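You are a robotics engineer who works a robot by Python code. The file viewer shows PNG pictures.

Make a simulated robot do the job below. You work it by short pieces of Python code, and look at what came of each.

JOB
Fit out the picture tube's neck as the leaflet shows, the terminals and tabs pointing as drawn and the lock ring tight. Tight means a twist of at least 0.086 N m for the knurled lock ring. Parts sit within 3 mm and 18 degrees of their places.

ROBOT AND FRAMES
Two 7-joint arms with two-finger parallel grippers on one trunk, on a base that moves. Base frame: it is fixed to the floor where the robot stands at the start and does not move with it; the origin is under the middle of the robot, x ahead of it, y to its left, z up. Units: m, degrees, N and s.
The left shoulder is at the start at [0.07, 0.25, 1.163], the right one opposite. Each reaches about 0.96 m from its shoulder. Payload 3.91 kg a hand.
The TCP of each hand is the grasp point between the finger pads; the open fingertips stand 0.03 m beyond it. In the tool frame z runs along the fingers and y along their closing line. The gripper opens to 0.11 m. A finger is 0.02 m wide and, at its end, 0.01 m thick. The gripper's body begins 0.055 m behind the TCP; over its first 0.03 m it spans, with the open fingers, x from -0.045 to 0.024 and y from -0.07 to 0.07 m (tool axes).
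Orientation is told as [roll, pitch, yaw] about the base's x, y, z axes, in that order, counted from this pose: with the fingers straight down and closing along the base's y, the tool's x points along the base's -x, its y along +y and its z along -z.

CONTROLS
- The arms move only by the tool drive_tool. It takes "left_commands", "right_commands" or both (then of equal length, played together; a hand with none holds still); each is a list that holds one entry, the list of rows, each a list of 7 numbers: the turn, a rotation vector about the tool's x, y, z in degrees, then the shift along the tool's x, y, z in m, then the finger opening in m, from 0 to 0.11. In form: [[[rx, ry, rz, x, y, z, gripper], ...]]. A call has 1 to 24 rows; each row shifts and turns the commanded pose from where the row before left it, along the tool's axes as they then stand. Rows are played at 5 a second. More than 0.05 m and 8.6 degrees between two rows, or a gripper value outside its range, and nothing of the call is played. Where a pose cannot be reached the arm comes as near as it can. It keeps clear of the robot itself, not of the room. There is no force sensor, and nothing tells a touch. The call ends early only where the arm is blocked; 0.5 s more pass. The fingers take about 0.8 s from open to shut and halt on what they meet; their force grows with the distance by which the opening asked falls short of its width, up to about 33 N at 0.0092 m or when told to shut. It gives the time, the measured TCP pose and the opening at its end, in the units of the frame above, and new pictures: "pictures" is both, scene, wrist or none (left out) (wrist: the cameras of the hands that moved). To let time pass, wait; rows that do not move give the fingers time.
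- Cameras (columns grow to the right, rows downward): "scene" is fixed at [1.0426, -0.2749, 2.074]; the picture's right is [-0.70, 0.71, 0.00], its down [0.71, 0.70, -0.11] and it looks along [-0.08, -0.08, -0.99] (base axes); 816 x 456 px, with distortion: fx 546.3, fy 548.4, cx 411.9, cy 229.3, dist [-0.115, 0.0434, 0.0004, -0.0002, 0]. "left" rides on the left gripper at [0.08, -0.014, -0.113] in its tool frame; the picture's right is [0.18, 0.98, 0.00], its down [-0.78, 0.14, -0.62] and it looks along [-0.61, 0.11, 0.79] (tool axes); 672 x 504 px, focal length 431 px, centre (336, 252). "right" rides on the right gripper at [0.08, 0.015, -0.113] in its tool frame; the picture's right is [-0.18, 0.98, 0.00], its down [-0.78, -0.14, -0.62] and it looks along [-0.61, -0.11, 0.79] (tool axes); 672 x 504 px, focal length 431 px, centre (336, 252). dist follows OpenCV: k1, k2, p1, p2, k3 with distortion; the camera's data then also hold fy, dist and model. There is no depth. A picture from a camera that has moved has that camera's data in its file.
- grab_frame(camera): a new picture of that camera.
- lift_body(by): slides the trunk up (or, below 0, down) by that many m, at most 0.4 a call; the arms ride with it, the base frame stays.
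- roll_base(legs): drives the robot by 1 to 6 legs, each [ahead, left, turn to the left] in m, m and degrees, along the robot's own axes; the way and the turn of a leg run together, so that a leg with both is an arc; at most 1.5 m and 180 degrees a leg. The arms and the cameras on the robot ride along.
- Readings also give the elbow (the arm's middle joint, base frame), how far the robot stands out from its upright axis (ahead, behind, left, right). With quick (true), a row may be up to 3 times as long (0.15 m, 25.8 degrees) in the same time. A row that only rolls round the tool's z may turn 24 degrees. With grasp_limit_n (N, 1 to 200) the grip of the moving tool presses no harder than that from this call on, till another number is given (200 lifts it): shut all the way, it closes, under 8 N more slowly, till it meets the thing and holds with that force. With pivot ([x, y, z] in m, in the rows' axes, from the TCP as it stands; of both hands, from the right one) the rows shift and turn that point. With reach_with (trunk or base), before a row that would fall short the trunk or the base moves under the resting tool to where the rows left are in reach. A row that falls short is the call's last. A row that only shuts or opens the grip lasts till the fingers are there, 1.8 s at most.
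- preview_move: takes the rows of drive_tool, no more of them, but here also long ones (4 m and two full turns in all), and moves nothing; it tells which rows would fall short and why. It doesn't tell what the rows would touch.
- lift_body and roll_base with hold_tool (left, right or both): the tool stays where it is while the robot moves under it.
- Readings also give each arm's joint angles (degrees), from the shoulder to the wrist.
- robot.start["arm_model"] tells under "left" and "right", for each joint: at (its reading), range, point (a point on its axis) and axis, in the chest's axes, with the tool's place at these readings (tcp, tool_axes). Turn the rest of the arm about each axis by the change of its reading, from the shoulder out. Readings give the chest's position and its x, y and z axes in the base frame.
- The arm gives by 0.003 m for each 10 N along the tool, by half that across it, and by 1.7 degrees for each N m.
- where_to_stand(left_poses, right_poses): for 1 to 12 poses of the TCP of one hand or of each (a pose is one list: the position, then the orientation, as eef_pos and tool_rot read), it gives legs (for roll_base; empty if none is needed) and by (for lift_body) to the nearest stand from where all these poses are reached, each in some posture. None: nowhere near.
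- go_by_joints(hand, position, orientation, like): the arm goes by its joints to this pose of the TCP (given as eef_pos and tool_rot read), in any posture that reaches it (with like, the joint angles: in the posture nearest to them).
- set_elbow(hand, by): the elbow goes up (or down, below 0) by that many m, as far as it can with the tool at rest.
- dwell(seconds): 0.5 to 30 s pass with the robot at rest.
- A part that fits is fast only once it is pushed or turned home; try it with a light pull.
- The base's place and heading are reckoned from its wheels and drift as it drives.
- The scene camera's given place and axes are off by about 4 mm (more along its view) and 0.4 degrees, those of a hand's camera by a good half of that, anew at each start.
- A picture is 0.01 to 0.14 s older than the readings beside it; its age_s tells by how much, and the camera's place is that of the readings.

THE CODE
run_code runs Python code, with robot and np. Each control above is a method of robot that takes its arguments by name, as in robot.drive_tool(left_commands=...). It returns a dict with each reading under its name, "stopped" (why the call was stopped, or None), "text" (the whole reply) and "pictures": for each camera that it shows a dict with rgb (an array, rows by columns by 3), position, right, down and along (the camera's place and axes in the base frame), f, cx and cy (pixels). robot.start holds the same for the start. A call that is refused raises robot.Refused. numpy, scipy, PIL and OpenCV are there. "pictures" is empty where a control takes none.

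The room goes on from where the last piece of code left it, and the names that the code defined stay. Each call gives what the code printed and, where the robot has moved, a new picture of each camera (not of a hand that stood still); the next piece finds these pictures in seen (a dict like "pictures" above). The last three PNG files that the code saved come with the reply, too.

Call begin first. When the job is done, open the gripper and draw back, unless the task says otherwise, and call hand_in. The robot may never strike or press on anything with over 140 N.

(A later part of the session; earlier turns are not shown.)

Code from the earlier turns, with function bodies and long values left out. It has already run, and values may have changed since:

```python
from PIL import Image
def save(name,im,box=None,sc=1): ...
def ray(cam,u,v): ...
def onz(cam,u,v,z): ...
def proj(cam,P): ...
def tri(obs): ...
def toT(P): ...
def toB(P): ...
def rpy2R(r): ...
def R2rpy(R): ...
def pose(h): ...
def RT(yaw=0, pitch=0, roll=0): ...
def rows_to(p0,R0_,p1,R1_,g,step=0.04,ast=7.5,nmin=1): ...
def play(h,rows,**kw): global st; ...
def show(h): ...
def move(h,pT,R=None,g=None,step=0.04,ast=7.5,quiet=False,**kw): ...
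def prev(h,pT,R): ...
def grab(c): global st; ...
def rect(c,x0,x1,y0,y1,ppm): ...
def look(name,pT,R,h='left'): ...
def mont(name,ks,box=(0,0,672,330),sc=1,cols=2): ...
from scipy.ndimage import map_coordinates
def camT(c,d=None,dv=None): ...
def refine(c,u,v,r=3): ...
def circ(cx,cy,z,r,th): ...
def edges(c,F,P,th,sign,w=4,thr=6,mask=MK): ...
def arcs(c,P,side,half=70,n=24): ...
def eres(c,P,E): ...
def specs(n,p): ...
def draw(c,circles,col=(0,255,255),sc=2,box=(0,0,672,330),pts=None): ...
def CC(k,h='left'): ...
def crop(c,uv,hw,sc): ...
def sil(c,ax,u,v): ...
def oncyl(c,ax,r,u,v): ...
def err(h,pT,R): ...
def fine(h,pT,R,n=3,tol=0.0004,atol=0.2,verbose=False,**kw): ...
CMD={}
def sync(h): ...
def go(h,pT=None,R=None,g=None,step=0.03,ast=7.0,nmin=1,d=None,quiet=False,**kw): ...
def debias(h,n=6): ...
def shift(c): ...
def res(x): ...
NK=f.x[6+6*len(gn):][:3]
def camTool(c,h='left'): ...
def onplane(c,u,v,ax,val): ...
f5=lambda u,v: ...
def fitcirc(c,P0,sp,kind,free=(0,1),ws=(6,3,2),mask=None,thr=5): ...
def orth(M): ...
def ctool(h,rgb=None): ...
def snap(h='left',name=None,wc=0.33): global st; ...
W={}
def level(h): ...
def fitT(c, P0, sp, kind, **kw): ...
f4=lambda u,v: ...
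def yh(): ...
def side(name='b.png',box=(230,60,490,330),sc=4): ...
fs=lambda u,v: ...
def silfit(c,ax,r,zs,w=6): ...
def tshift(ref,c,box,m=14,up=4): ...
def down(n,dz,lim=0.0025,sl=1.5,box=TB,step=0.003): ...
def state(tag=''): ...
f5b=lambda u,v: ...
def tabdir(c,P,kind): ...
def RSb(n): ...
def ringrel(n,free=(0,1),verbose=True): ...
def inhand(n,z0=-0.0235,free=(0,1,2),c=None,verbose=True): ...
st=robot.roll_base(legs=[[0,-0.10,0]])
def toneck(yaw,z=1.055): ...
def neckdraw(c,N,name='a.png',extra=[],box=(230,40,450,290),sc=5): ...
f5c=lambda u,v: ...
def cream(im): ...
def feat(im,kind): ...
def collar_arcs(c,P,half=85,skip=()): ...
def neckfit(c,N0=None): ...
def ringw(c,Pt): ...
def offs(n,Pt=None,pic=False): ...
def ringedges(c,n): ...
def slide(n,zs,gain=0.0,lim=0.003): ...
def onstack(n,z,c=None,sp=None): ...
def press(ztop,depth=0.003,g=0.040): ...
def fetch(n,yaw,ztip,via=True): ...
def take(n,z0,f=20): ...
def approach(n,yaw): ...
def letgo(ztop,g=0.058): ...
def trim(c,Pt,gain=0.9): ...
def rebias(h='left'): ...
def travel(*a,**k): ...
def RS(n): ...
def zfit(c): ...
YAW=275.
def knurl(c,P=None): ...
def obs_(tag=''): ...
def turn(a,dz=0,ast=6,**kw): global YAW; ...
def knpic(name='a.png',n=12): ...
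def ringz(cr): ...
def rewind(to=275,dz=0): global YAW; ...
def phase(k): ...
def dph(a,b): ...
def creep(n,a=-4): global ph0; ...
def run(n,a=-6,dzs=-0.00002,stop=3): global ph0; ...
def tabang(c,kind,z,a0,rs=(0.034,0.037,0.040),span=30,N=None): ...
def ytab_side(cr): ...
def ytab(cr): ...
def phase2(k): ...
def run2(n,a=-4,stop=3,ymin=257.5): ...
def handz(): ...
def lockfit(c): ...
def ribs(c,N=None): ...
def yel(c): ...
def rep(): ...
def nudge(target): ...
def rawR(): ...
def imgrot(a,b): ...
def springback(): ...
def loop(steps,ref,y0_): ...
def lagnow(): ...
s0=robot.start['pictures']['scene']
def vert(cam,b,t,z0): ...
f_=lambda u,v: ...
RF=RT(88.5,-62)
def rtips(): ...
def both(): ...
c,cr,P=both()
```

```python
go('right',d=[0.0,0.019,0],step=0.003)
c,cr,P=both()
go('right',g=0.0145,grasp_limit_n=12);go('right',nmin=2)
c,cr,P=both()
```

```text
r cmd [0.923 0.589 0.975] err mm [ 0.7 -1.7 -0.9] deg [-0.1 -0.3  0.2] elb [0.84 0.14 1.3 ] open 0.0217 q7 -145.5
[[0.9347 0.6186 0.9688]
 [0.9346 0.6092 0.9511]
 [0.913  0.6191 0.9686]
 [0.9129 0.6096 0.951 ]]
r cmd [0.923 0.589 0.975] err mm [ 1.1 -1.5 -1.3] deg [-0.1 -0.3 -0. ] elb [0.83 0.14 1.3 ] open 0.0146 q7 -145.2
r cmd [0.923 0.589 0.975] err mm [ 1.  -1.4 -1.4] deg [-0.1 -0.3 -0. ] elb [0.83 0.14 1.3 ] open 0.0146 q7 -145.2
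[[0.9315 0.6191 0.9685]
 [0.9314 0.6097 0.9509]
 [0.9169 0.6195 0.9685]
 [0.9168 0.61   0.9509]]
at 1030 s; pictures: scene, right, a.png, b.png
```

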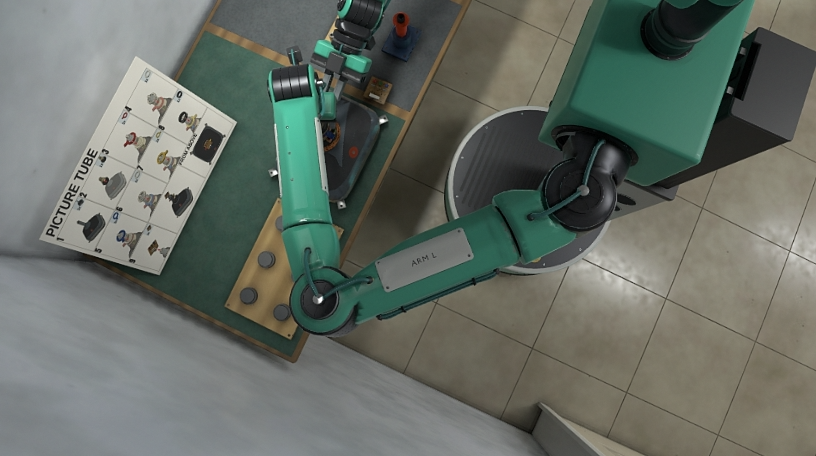

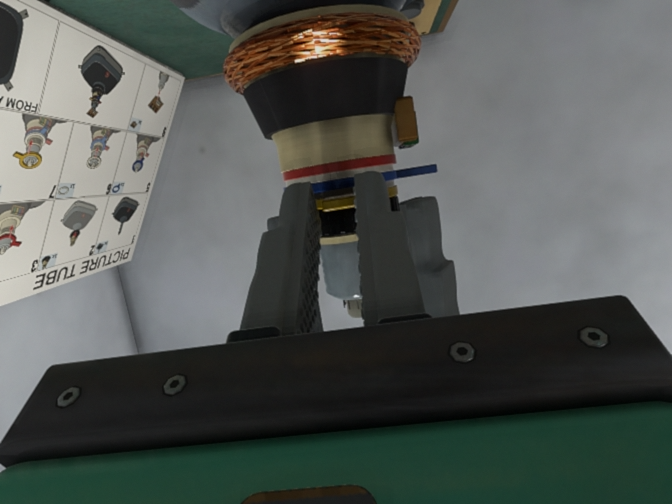

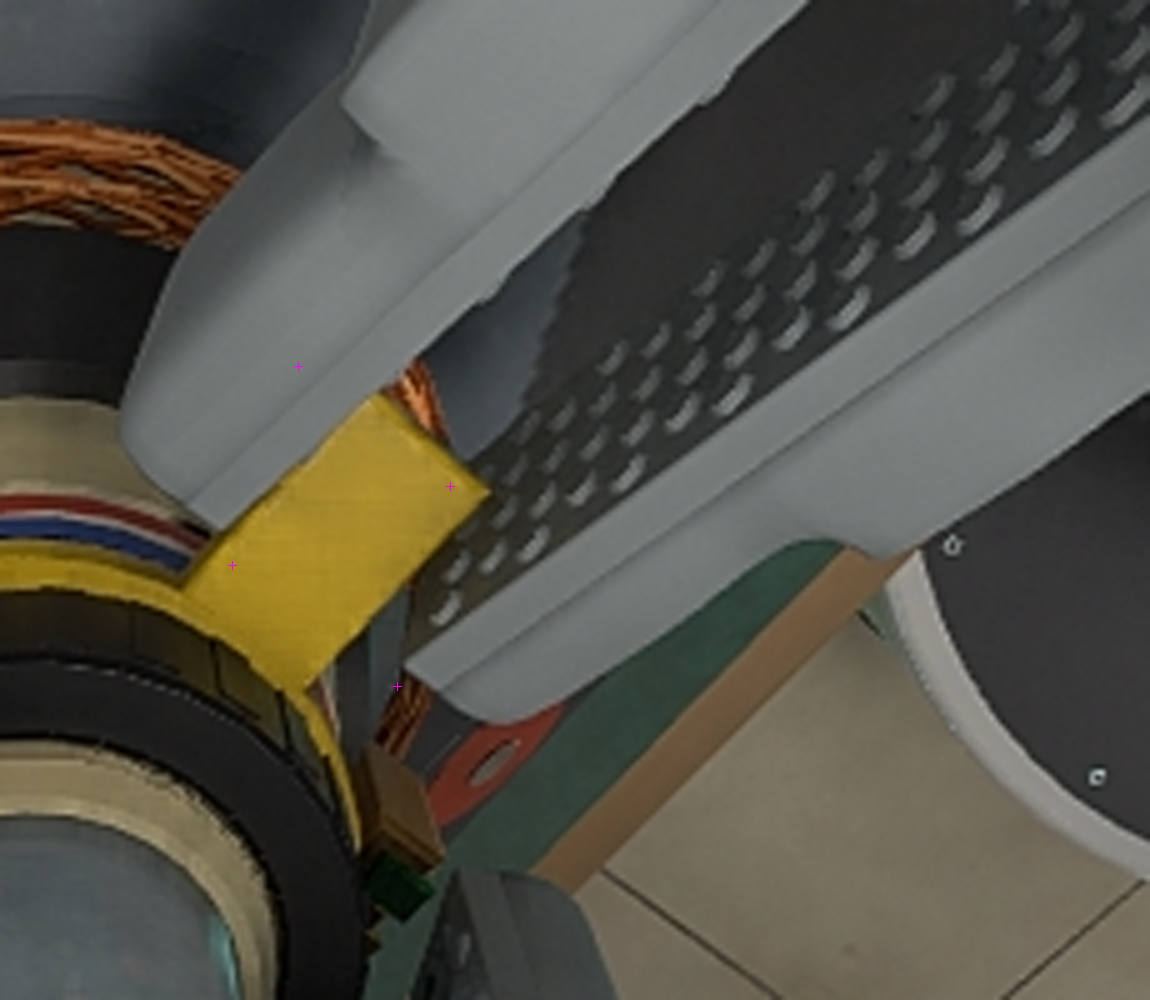

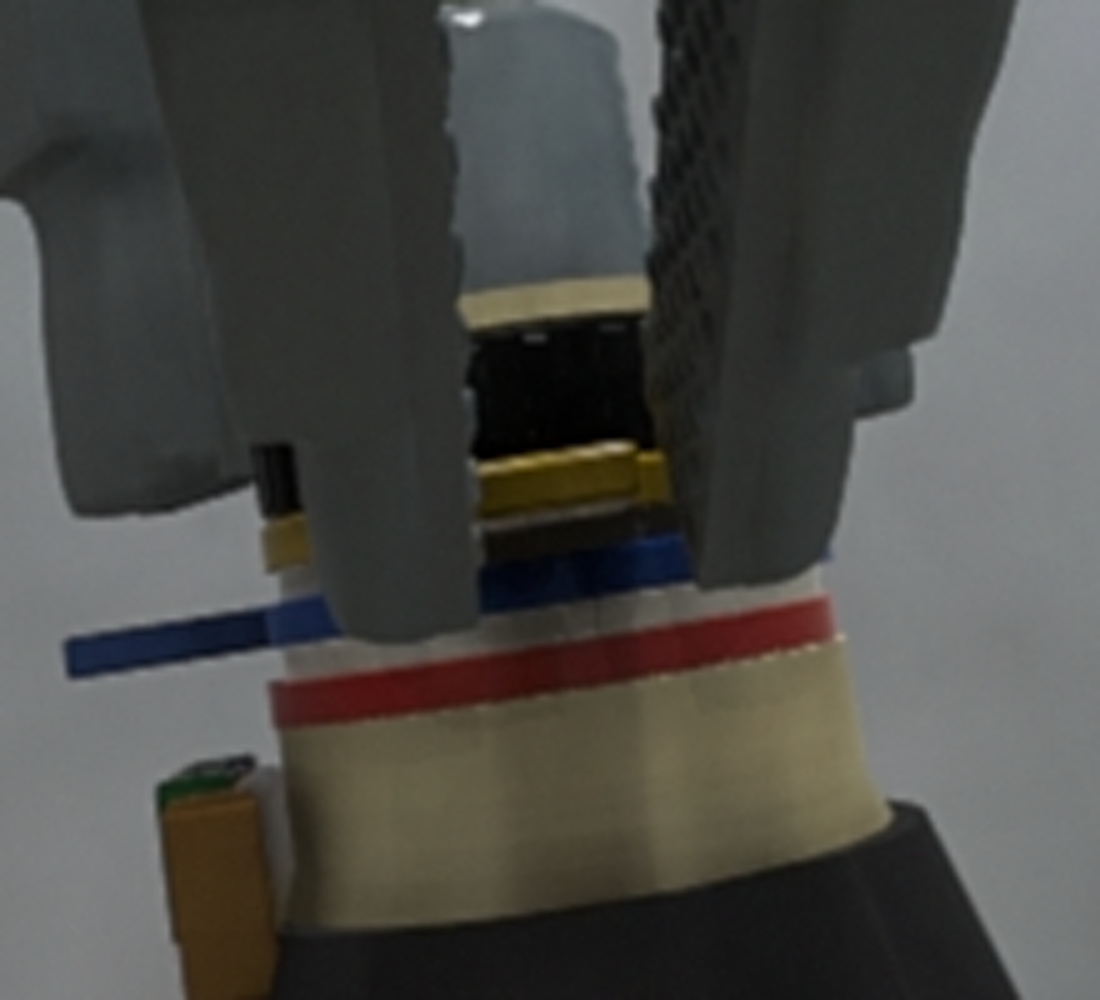

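```python
go('right',d=[0.002,0,0],grasp_limit_n=200)
def yel2(c):
    N=neckfit(c)[0];F=feat(c['rgb'],'yellow');th=np.radians(np.arange(235,300,0.25));o=[]
    for r in(0.028,0.029):
        uv=proj(c,circ(N[0],N[1],0.9607,r,th));p=map_coordinates(F,[uv[:,1],uv[:,0]],order=1)
        i=np.where(p>0.6*np.percentile(p,95))[0];o+=[np.degrees(th[i[0]]),np.degrees(th[i[-1]])]
    return np.round(o,1)
go('left',d=[0.0005,-0.0003,0],quiet=True)
go('left',g=0.0,grasp_limit_n=12,quiet=True);go('left',nmin=3,quiet=True)
rb0=snap('right')
def rep2():
    c,l=lagnow();cr=snap('right');N=np.array([*NK[:2]])
    print('yaw %.0f'%YAW,'lag-free %.2f'%(l+0.46),'ribs',ribs(c)[0],'yellow edges',yel2(c),'err',((c['tcp']-CMD['left'][0])*1000).round(1),'open',st['left_opening'],'R err',((cr['tcp']-CMD['right'][0])*1000).round(1),'term',tshift(rb0,cr,(392,92,420,150),m=8)[:2],'blue',tshift(rb0,cr,(410,158,445,180),m=8)[:2])
    return c,l+0.46
rep2()
for i in range(7):
    turn(-5,-0.00005,ast=2.5);c,l=rep2()
    if l>0.7: break
c,cr,P=both()
```

```text
r cmd [0.925 0.589 0.975] err mm [ 0.  -0.4 -2.4] deg [-0.1 -0.3  0.1] elb [0.83 0.14 1.3 ] open 0.0147 q7 -144.9
yaw 115 lag-free -0.30 ribs 3.3 yellow edges [258.  282.  258.2 281.5] err [ 0.6 -0.   0.1] open 0.049 R err [-0.1 -0.6 -1.3] term [0. 0.] blue [0. 0.]
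yaw 110 lag-free 0.30 ribs 14.1 yellow edges [257.8 281.8 258.2 281. ] err [ 0.1  0.1 -0.1] open 0.049 R err [-0.1 -0.4 -1.4] term [0. 0.] blue [0. 0.]
yaw 105 lag-free 0.24 ribs 8.8 yellow edges [257.5 281.2 258.  281. ] err [0.4 0.2 0.4] open 0.049 R err [ 0.  -0.4 -1.4] term [0.25 0.25] blue [0.   0.25]
yaw 100 lag-free 0.02 ribs 6.1 yellow edges [258.  281.  258.  280.8] err [ 0.8 -0.5  0.2] open 0.0488 R err [-0.1 -0.7 -1.4] term [0. 0.] blue [-0.25  0.  ]
yaw 95 lag-free -0.01 ribs 5.5 yellow edges [257.8 280.5 257.8 279.8] err [0.1 0.1 0.2] open 0.048 R err [-0.2 -0.4 -1.5] term [0.   0.25] blue [0. 0.]
yaw 90 lag-free 0.06 ribs 3.5 yellow edges [257.5 279.2 257.8 279. ] err [ 0.3 -0.1  0.2] open 0.0478 R err [-0.1 -0.4 -1.4] term [0.   0.25] blue [0. 0.]
yaw 85 lag-free 0.47 ribs 14.7 yellow edges [258.2 280.5 258.5 280. ] err [ 0.9 -0.3  0.2] open 0.0479 R err [-0.1 -0.4 -1.4] term [-0.25  0.  ] blue [-0.25  0.  ]
yaw 80 lag-free 0.53 ribs 10.8 yellow edges [259.2 280.2 259.5 280. ] err [ 0.  -0.5  0.1] open 0.0479 R err [-0.1 -0.4 -1.4] term [-0.25  0.  ] blue [-0.25  0.  ]
[[0.933  0.6195 0.9683]
 [0.9329 0.6101 0.9507]
 [0.9182 0.6199 0.9682]
 [0.918  0.6104 0.9506]]
at 1051 s; pictures: scene, left, a.png, b.png
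```

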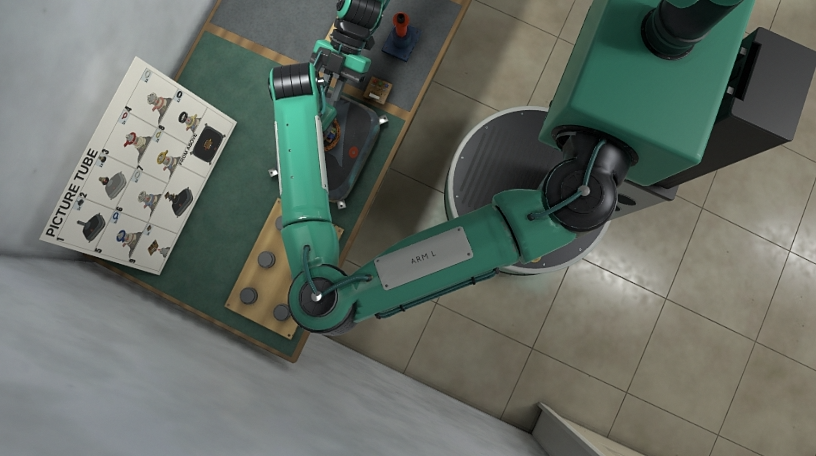

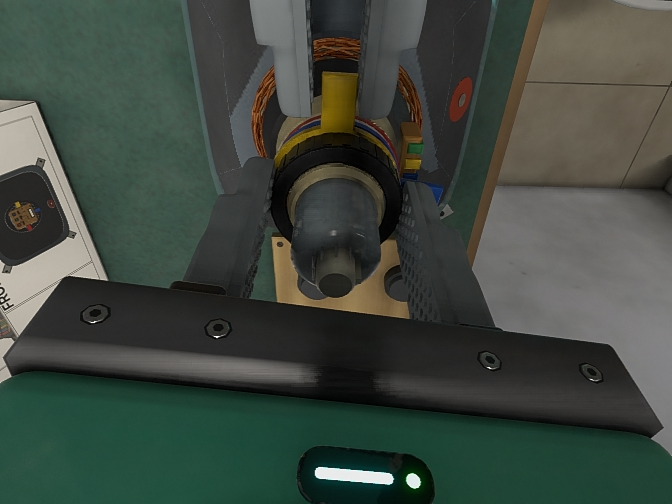

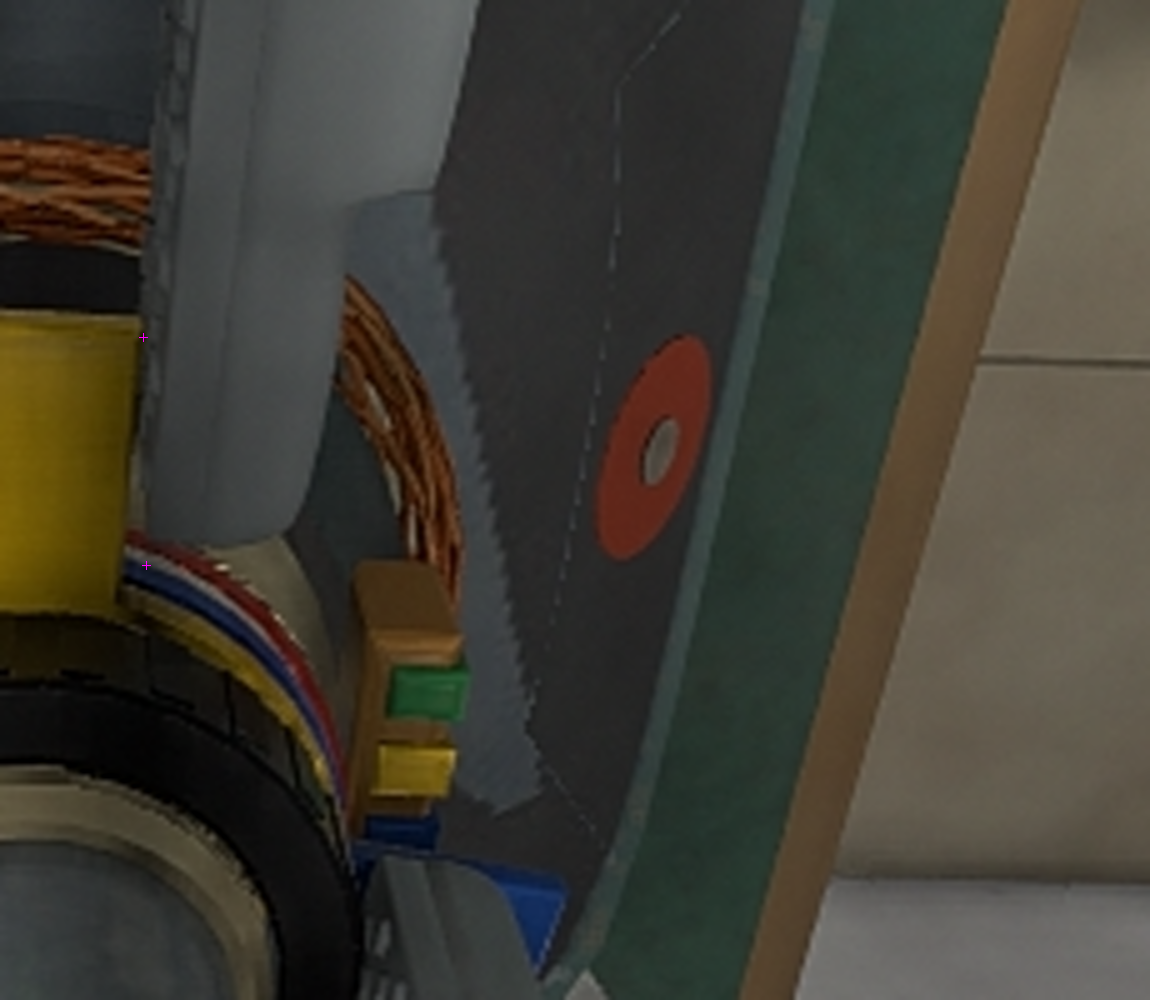

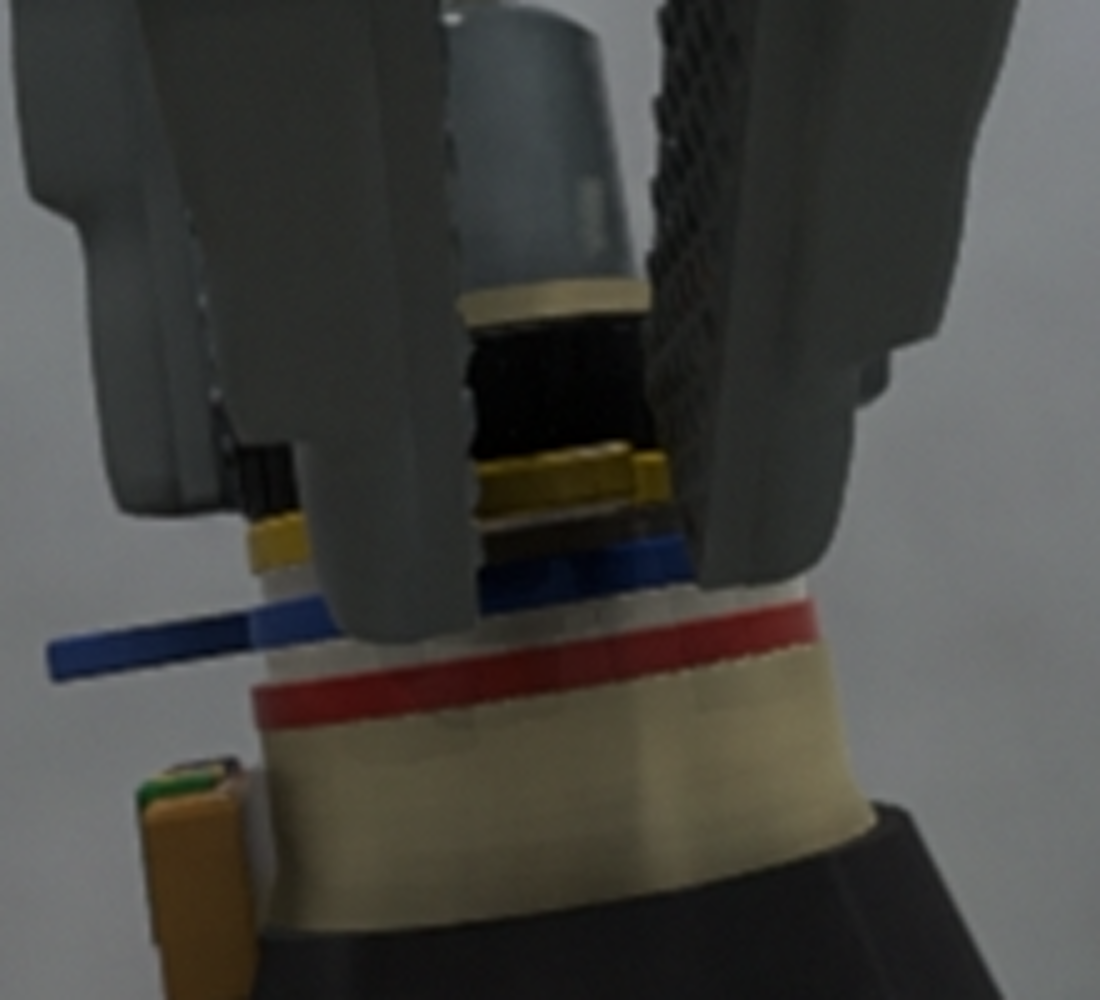

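```python
for i in range(4):
    turn(-5,-0.00005,ast=2.5);c,l=rep2()
    if l>0.9: break
cl=c
c,cr,P=both()
```

```text
yaw 75 lag-free 0.30 ribs 9.1 yellow edges [258.5 280.2 258.8 279.8] err [ 0.1 -0.6 -0.2] open 0.0485 R err [-0.2 -0.5 -1.3] term [-0.5  -0.25] blue [-0.5  -0.25]
yaw 70 lag-free 0.17 ribs 8.7 yellow edges [257.8 280.2 258.  280. ] err [-0.2 -0.3  0.1] open 0.049 R err [-0.2 -0.7 -1.3] term [-0.5  -0.25] blue [-1.   -0.25]
yaw 65 lag-free 0.41 ribs 7.6 yellow edges [257.5 280.  257.8 279.8] err [0.2 0.6 0.3] open 0.0492 R err [-0.3 -0.4 -1.3] term [-0.75  0.  ] blue [-0.75 -0.25]
yaw 60 lag-free 0.14 ribs 7.4 yellow edges [257.5 280.  257.5 279.5] err [0.5 0.5 0.2] open 0.0492 R err [-0.3 -0.5 -1.3] term [-0.5  0. ] blue [-0.75 -0.25]
[[0.9328 0.6195 0.9684]
 [0.9327 0.61   0.9507]
 [0.918  0.6198 0.9683]
 [0.9179 0.6104 0.9507]]
at 1060 s; pictures: scene, left, a.png, b.png
```

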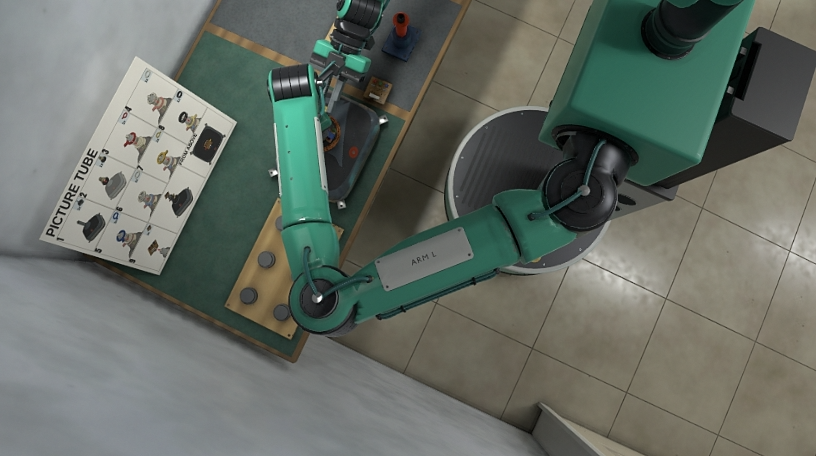

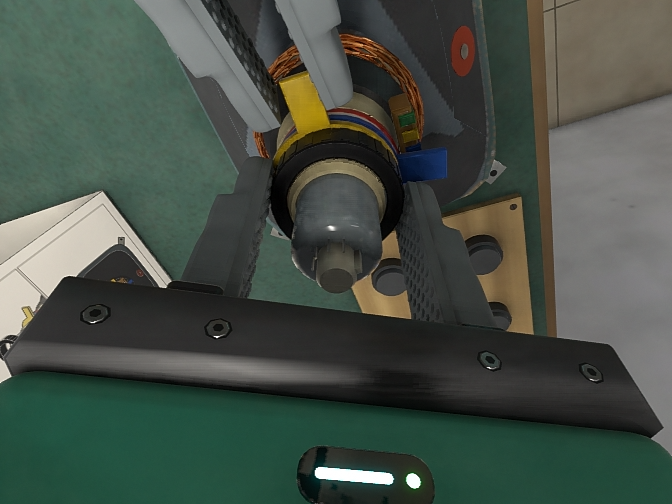

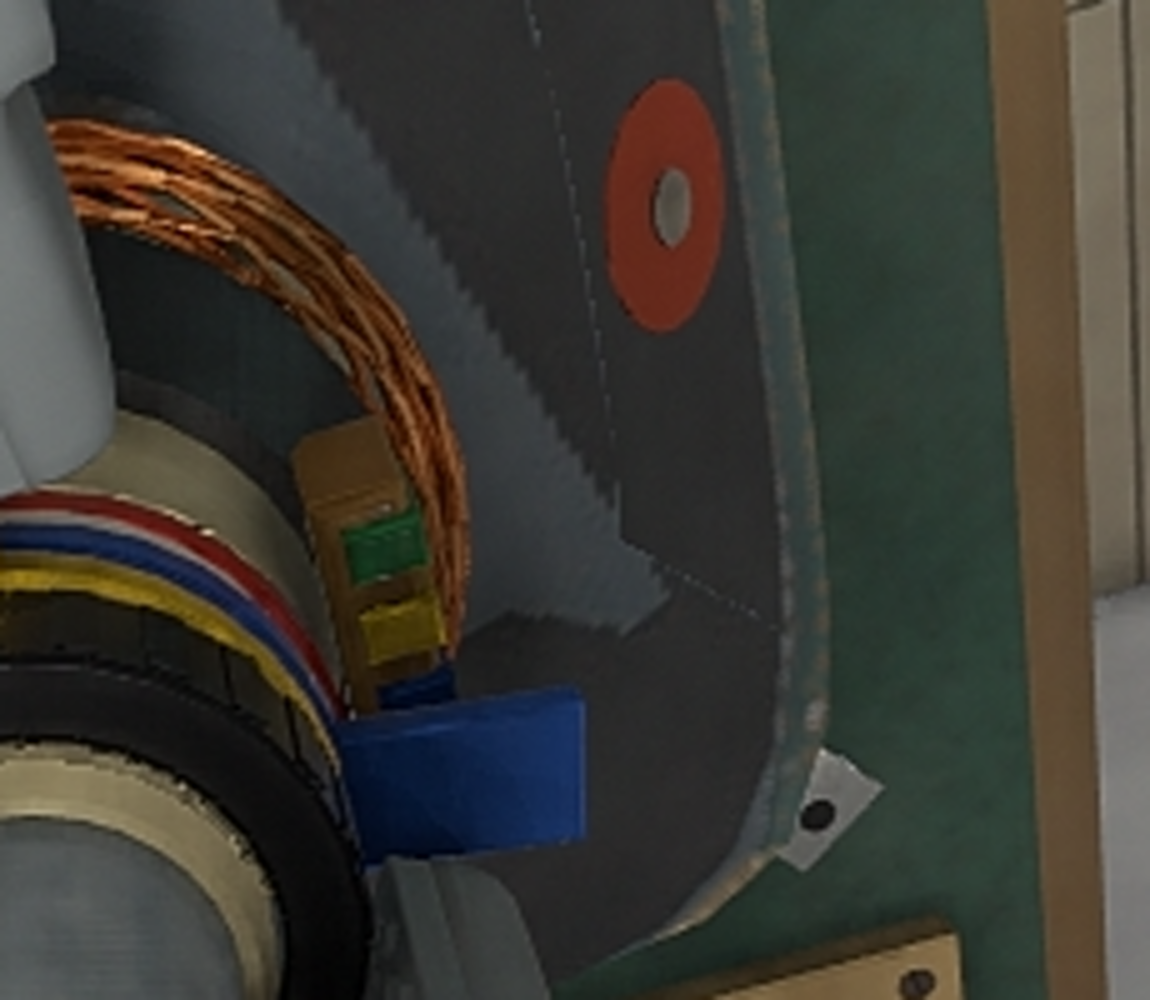

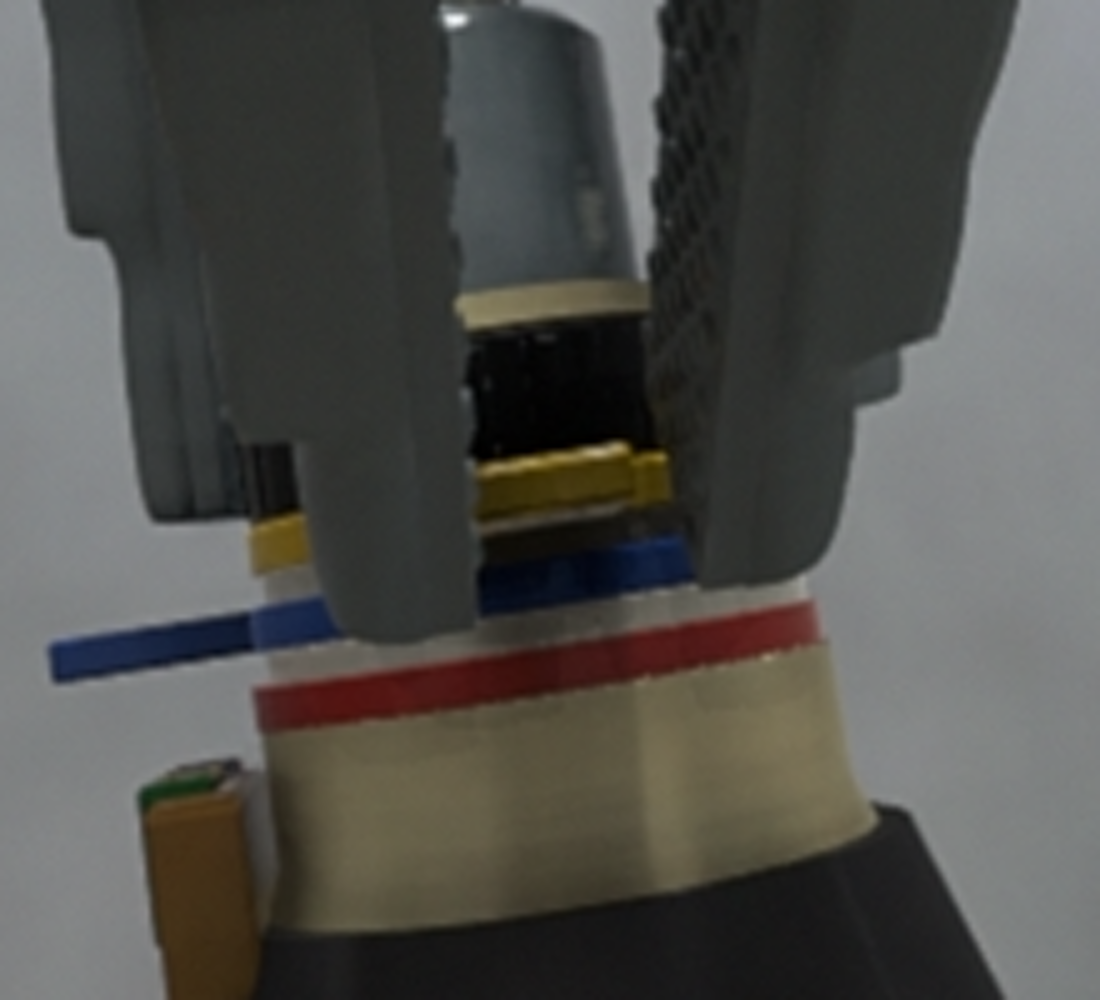

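```python
go('left',g=0.058,quiet=True);go('left',nmin=3,quiet=True)
c,l=lagnow();print('released lag',l+0.46,ribs(c))
# flats were square to the pads at yaw 87 when the ribs stood 9 deg further anticlockwise
turn(110-YAW,0,ast=6);c,l=lagnow();print('free',l+0.46,ribs(c))
go('left',g=0.0,grasp_limit_n=18,quiet=True);go('left',nmin=3,quiet=True)
rep2()
for i in range(6):
    turn(-5,-0.00005,ast=2.5);c,l=rep2()
    if l>0.8: break
```

```text
released lag -0.37430779269880826 (7.1, array([ 7.5, 14.2]))
free -0.4694841122604086 (7.3, array([ 7.8, 14.3]))
yaw 110 lag-free -0.22 ribs 7.3 yellow edges [257.3 281.2 257.8 280.8] err [ 0.2  0.2 -0.1] open 0.0475 R err [-0.2 -0.5 -1.3] term [-0.75  0.  ] blue [-1.  0.]
yaw 105 lag-free 0.43 ribs 4.3 yellow edges [257.  280.8 257.5 280.5] err [ 0.6  0.1 -0.1] open 0.0475 R err [-0.3 -0.5 -1.3] term [-0.5  0. ] blue [-0.75 -0.25]
yaw 100 lag-free 0.70 ribs 0.3 yellow edges [257.5 280.8 257.8 280.2] err [ 0.4  0.6 -0.2] open 0.0477 R err [-0.3 -0.5 -1.3] term [-0.75  0.  ] blue [-0.75 -0.25]
yaw 95 lag-free 0.55 ribs 12.0 yellow edges [257.5 280.2 257.5 279.5] err [0.4 0.7 0. ] open 0.048 R err [-0.3 -0.5 -1.4] term [-0.5   0.25] blue [-0.75  0.  ]
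yaw 90 lag-free 0.60 ribs 11.1 yellow edges [257.5 279.  257.5 279. ] err [-0.3  0.1 -0.2] open 0.0486 R err [-0.3 -0.5 -1.2] term [-1.  0.] blue [-1.25  0.  ]
yaw 85 lag-free 0.52 ribs 10.6 yellow edges [257.8 280.  257.8 279.5] err [ 0.3  1.1 -0.3] open 0.0492 R err [-0.3 -0.5 -1.3] term [-0.75  0.  ] blue [-1.  0.]
yaw 80 lag-free 0.30 ribs 10.4 yellow edges [258.  279.5 258.5 279.2] err [ 0.5  0.1 -0. ] open 0.049 R err [-0.3 -0.5 -1.3] term [-1.  0.] blue [-1.   -0.25]
at 1079 s; pictures: scene, left
```

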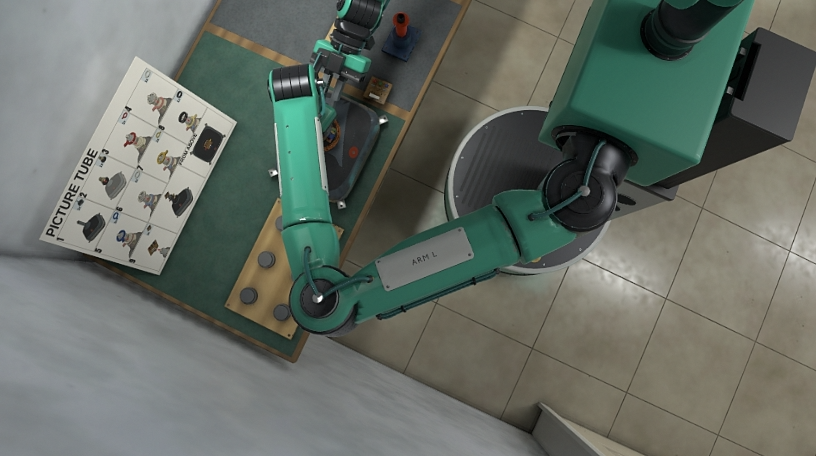

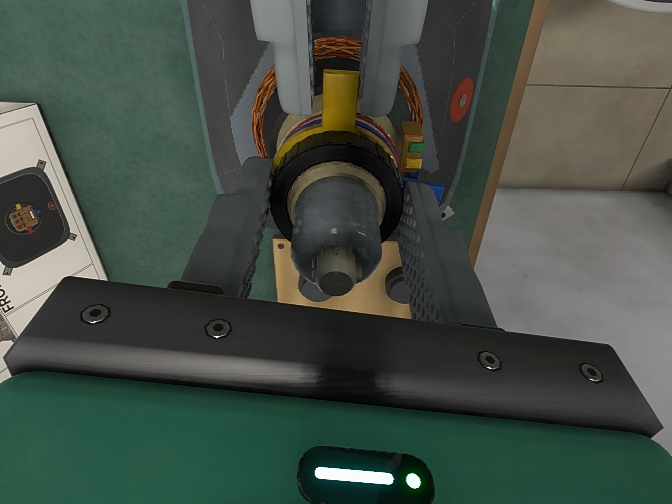

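```python
go('left',g=0.062,quiet=True);go('left',nmin=3,quiet=True)
c,l=lagnow();print('released lag',l+0.46,ribs(c))
go('right',g=0.026,quiet=True);go('right',nmin=2,quiet=True)
go('right',d=[0,-0.025,0.003],step=0.005)
go('right',[0.923,0.53,1.00],step=0.01)
c=snap('left','tight');print(ribs(c),tabang(c,'yellow',0.9607,268),tabang(c,'blue',0.9535,178))
save('a.png',c['rgb'],(200,0,480,310),4)
cr=snap('right');save('b.png',np.ascontiguousarray(cr['rgb'][0:260,210:470][::-1,::-1]),None,4)
```

```text
released lag -0.3060381710534021 (10.6, array([10.8,  3. ]))
r cmd [0.925 0.564 0.978] err mm [-0.9  0.4 -2.6] deg [-0.2 -0.1  0.3] elb [0.83 0.13 1.31] open 0.0259 q7 -145.0
r cmd [0.923 0.53  1.   ] err mm [ 0.5 -1.5 -2.7] deg [-0.2 -0.1  0.2] elb [0.83 0.08 1.32] open 0.0259 q7 -140.4
(10.8, array([11.2,  3. ])) [(268.5, 11.3), (268.2, 11.6), (268.2, 11.9)] [(169.1, 13.8), (191.1, 19.9), (191.5, 22.7)]
at 1086 s; pictures: scene, right, left, a.png, b.png
```

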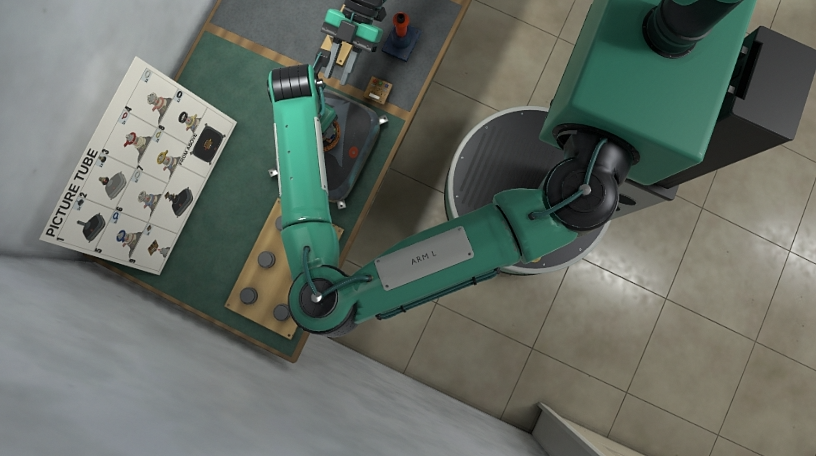

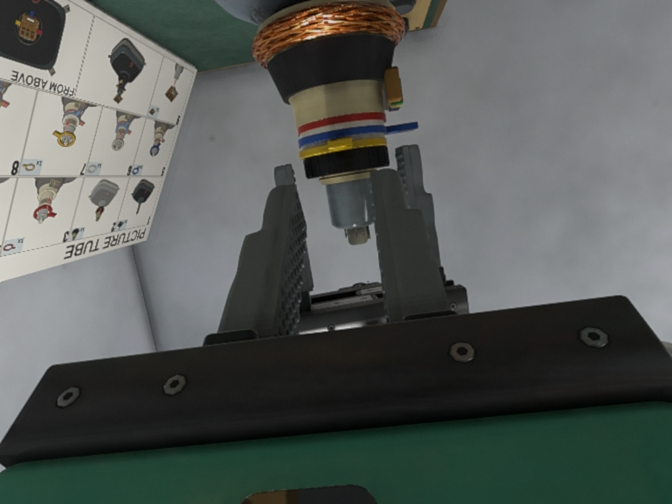

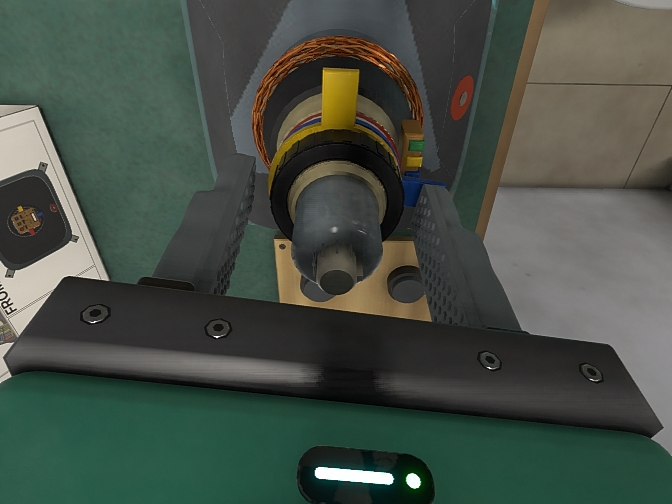

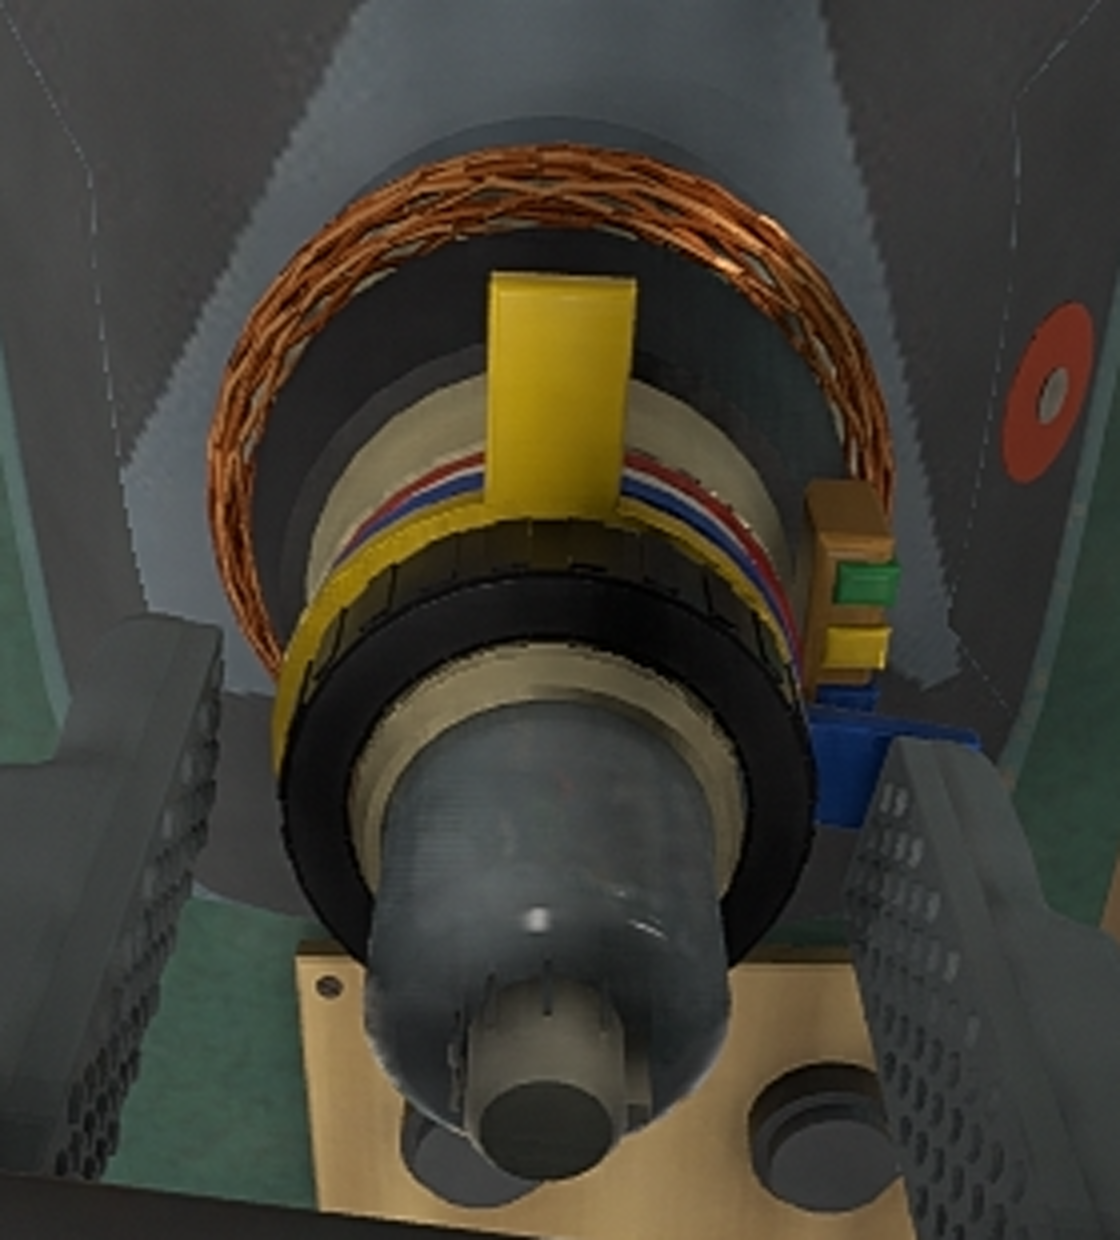

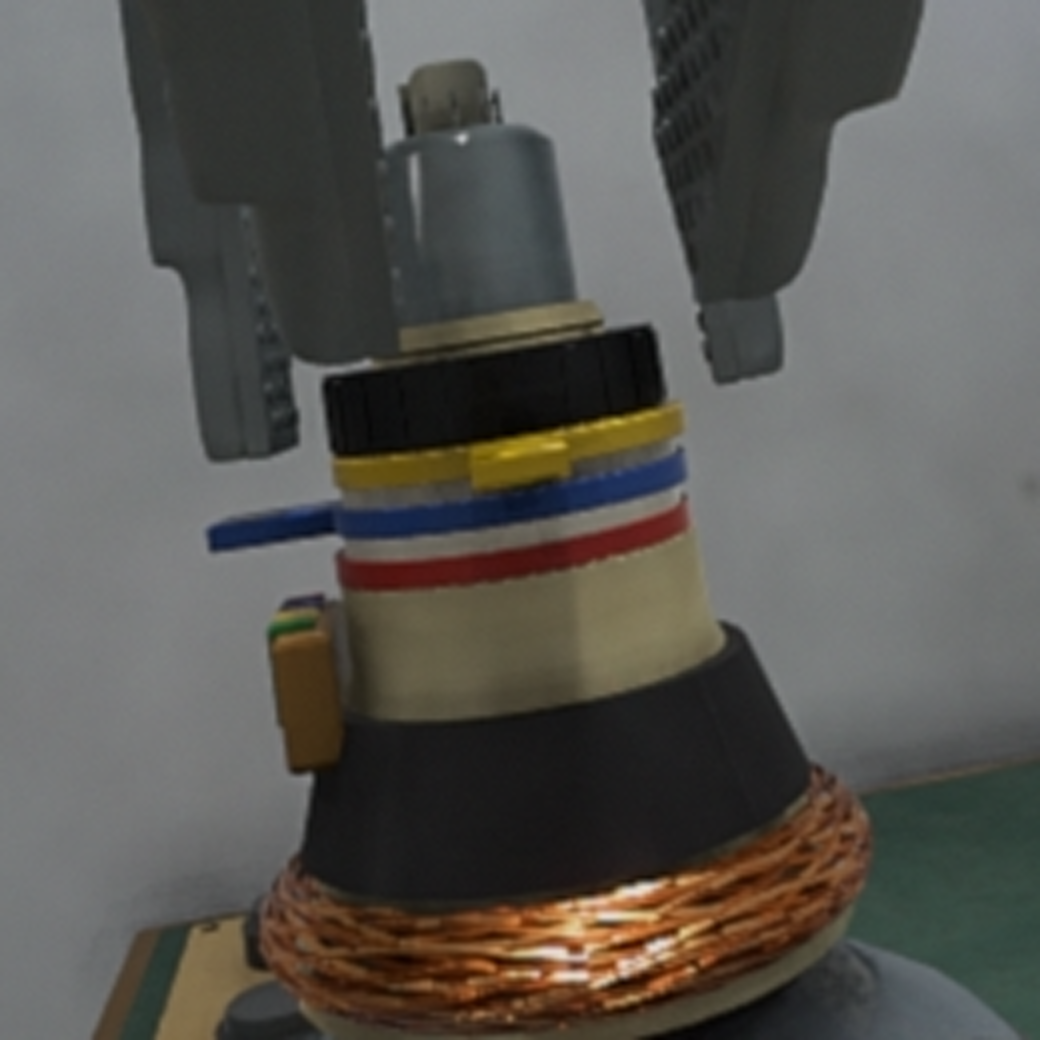

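```python
go('left',[NK[0],NK[1],1.03],step=0.006)
go('right',[0.92,0.47,1.06],step=0.015,g=0.08)
prev('right',[0.86,0.25,1.16],RT(65,-45))
go('right',[0.86,0.25,1.16],RT(65,-45),step=0.02,ast=3);show('right')
go('left',[NK[0],NK[1],1.07],step=0.01,g=0.08)
turn(0-YAW,0,ast=7);level('left')
c=snap('left','top0');save('a.png',c['rgb'],None,2)
N=neckfit(c)[0];print(N,tabang(c,'yellow',0.9607,268),tabang(c,'blue',0.9535,178),tabang(c,'red',0.9462,88))
```

```text
l cmd [0.9261 0.6501 1.03  ] err mm [-0.1  0.1  0.7] deg [-0.3 -0.1 -0.7] elb [0.7  0.95 1.26] open 0.0622 q7 -43.2
r cmd [0.92 0.47 1.06] err mm [ 0.5 -0.5 -1.6] deg [-0.4 -0.1  0.2] elb [0.8  0.04 1.39] open 0.0803 q7 -135.0
right hand would fall short: row 2, 3 (row 2: joint 3, 5 at its end (1 is at the shoulder); short by 0.005 m and 1.0 degrees; another posture of the arm reaches the last pose; with reach_with the robot looks for a place from which the rows are in reach)
r cmd [0.86 0.25 1.16] err mm [ 22.7  76.9 -40.7] deg [ 6.3 -1.7  8.5] elb [ 0.69 -0.07  1.47] open 0.0803 q7 -96.8
right T [0.8827 0.3269 1.1193] rpyT [  1.  -51.5  72.8] open 0.0803 elbT [ 0.692 -0.071  1.469] q [131.8, 37.0, -146.8, 123.1, -162.1, -7.8, -96.8]
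l cmd [0.9261 0.6501 1.07  ] err mm [ 0.2 -0.6  0.3] deg [-0.4 -0.1 -0.8] elb [0.71 0.95 1.27] open 0.0801 q7 -43.3
[0.928  0.6488 0.929 ] [(260.1, 17.1), (255.8, 22.9), (255.8, 24.8)] [(166.0, 12.5), (166.4, 12.4), (166.8, 12.2)] [(94.2, 15.4), (99.5, 23.6), (91.0, 12.6)]
at 1097 s; pictures: scene, right, left, a.png
```

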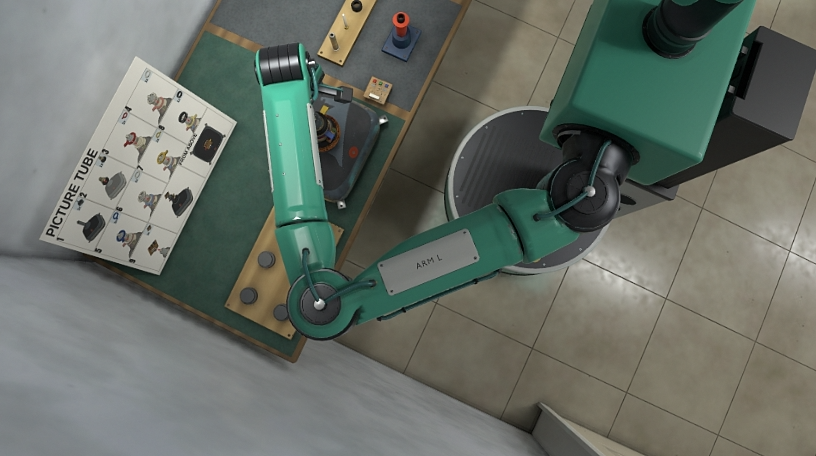

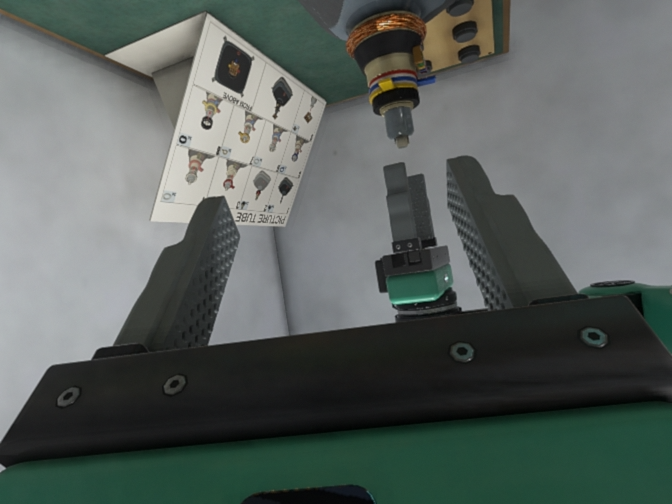

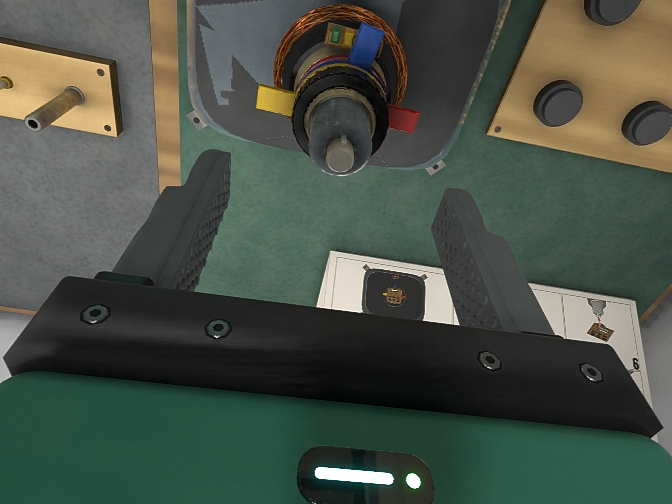

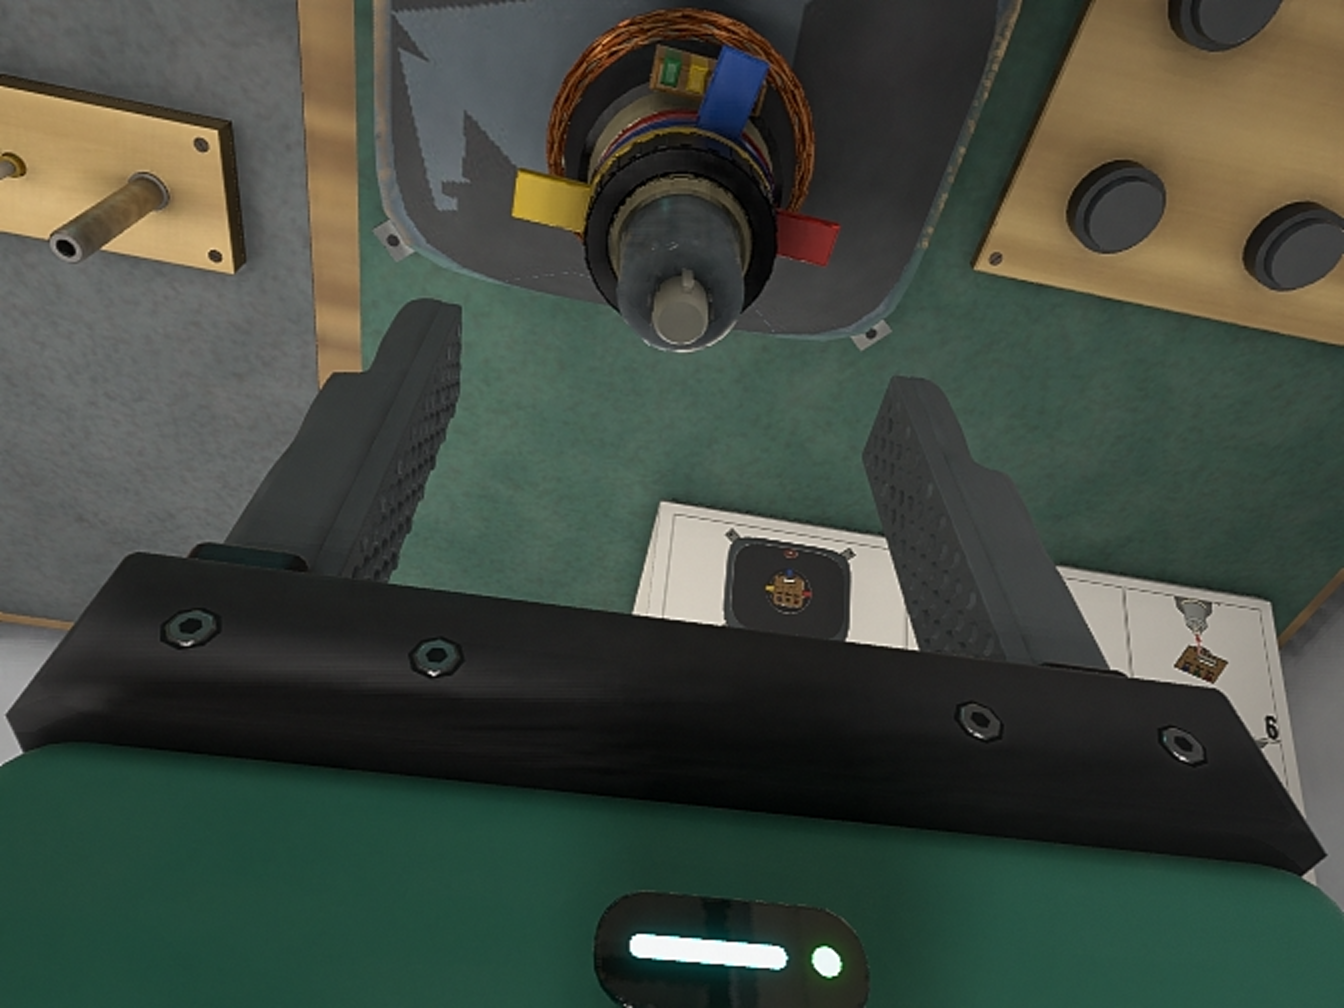

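```python
sync('right')
c=W['top0']
save('a.png',c['rgb'],(245,0,435,190),6)
```

```text
at 1097 s; pictures: a.png
```

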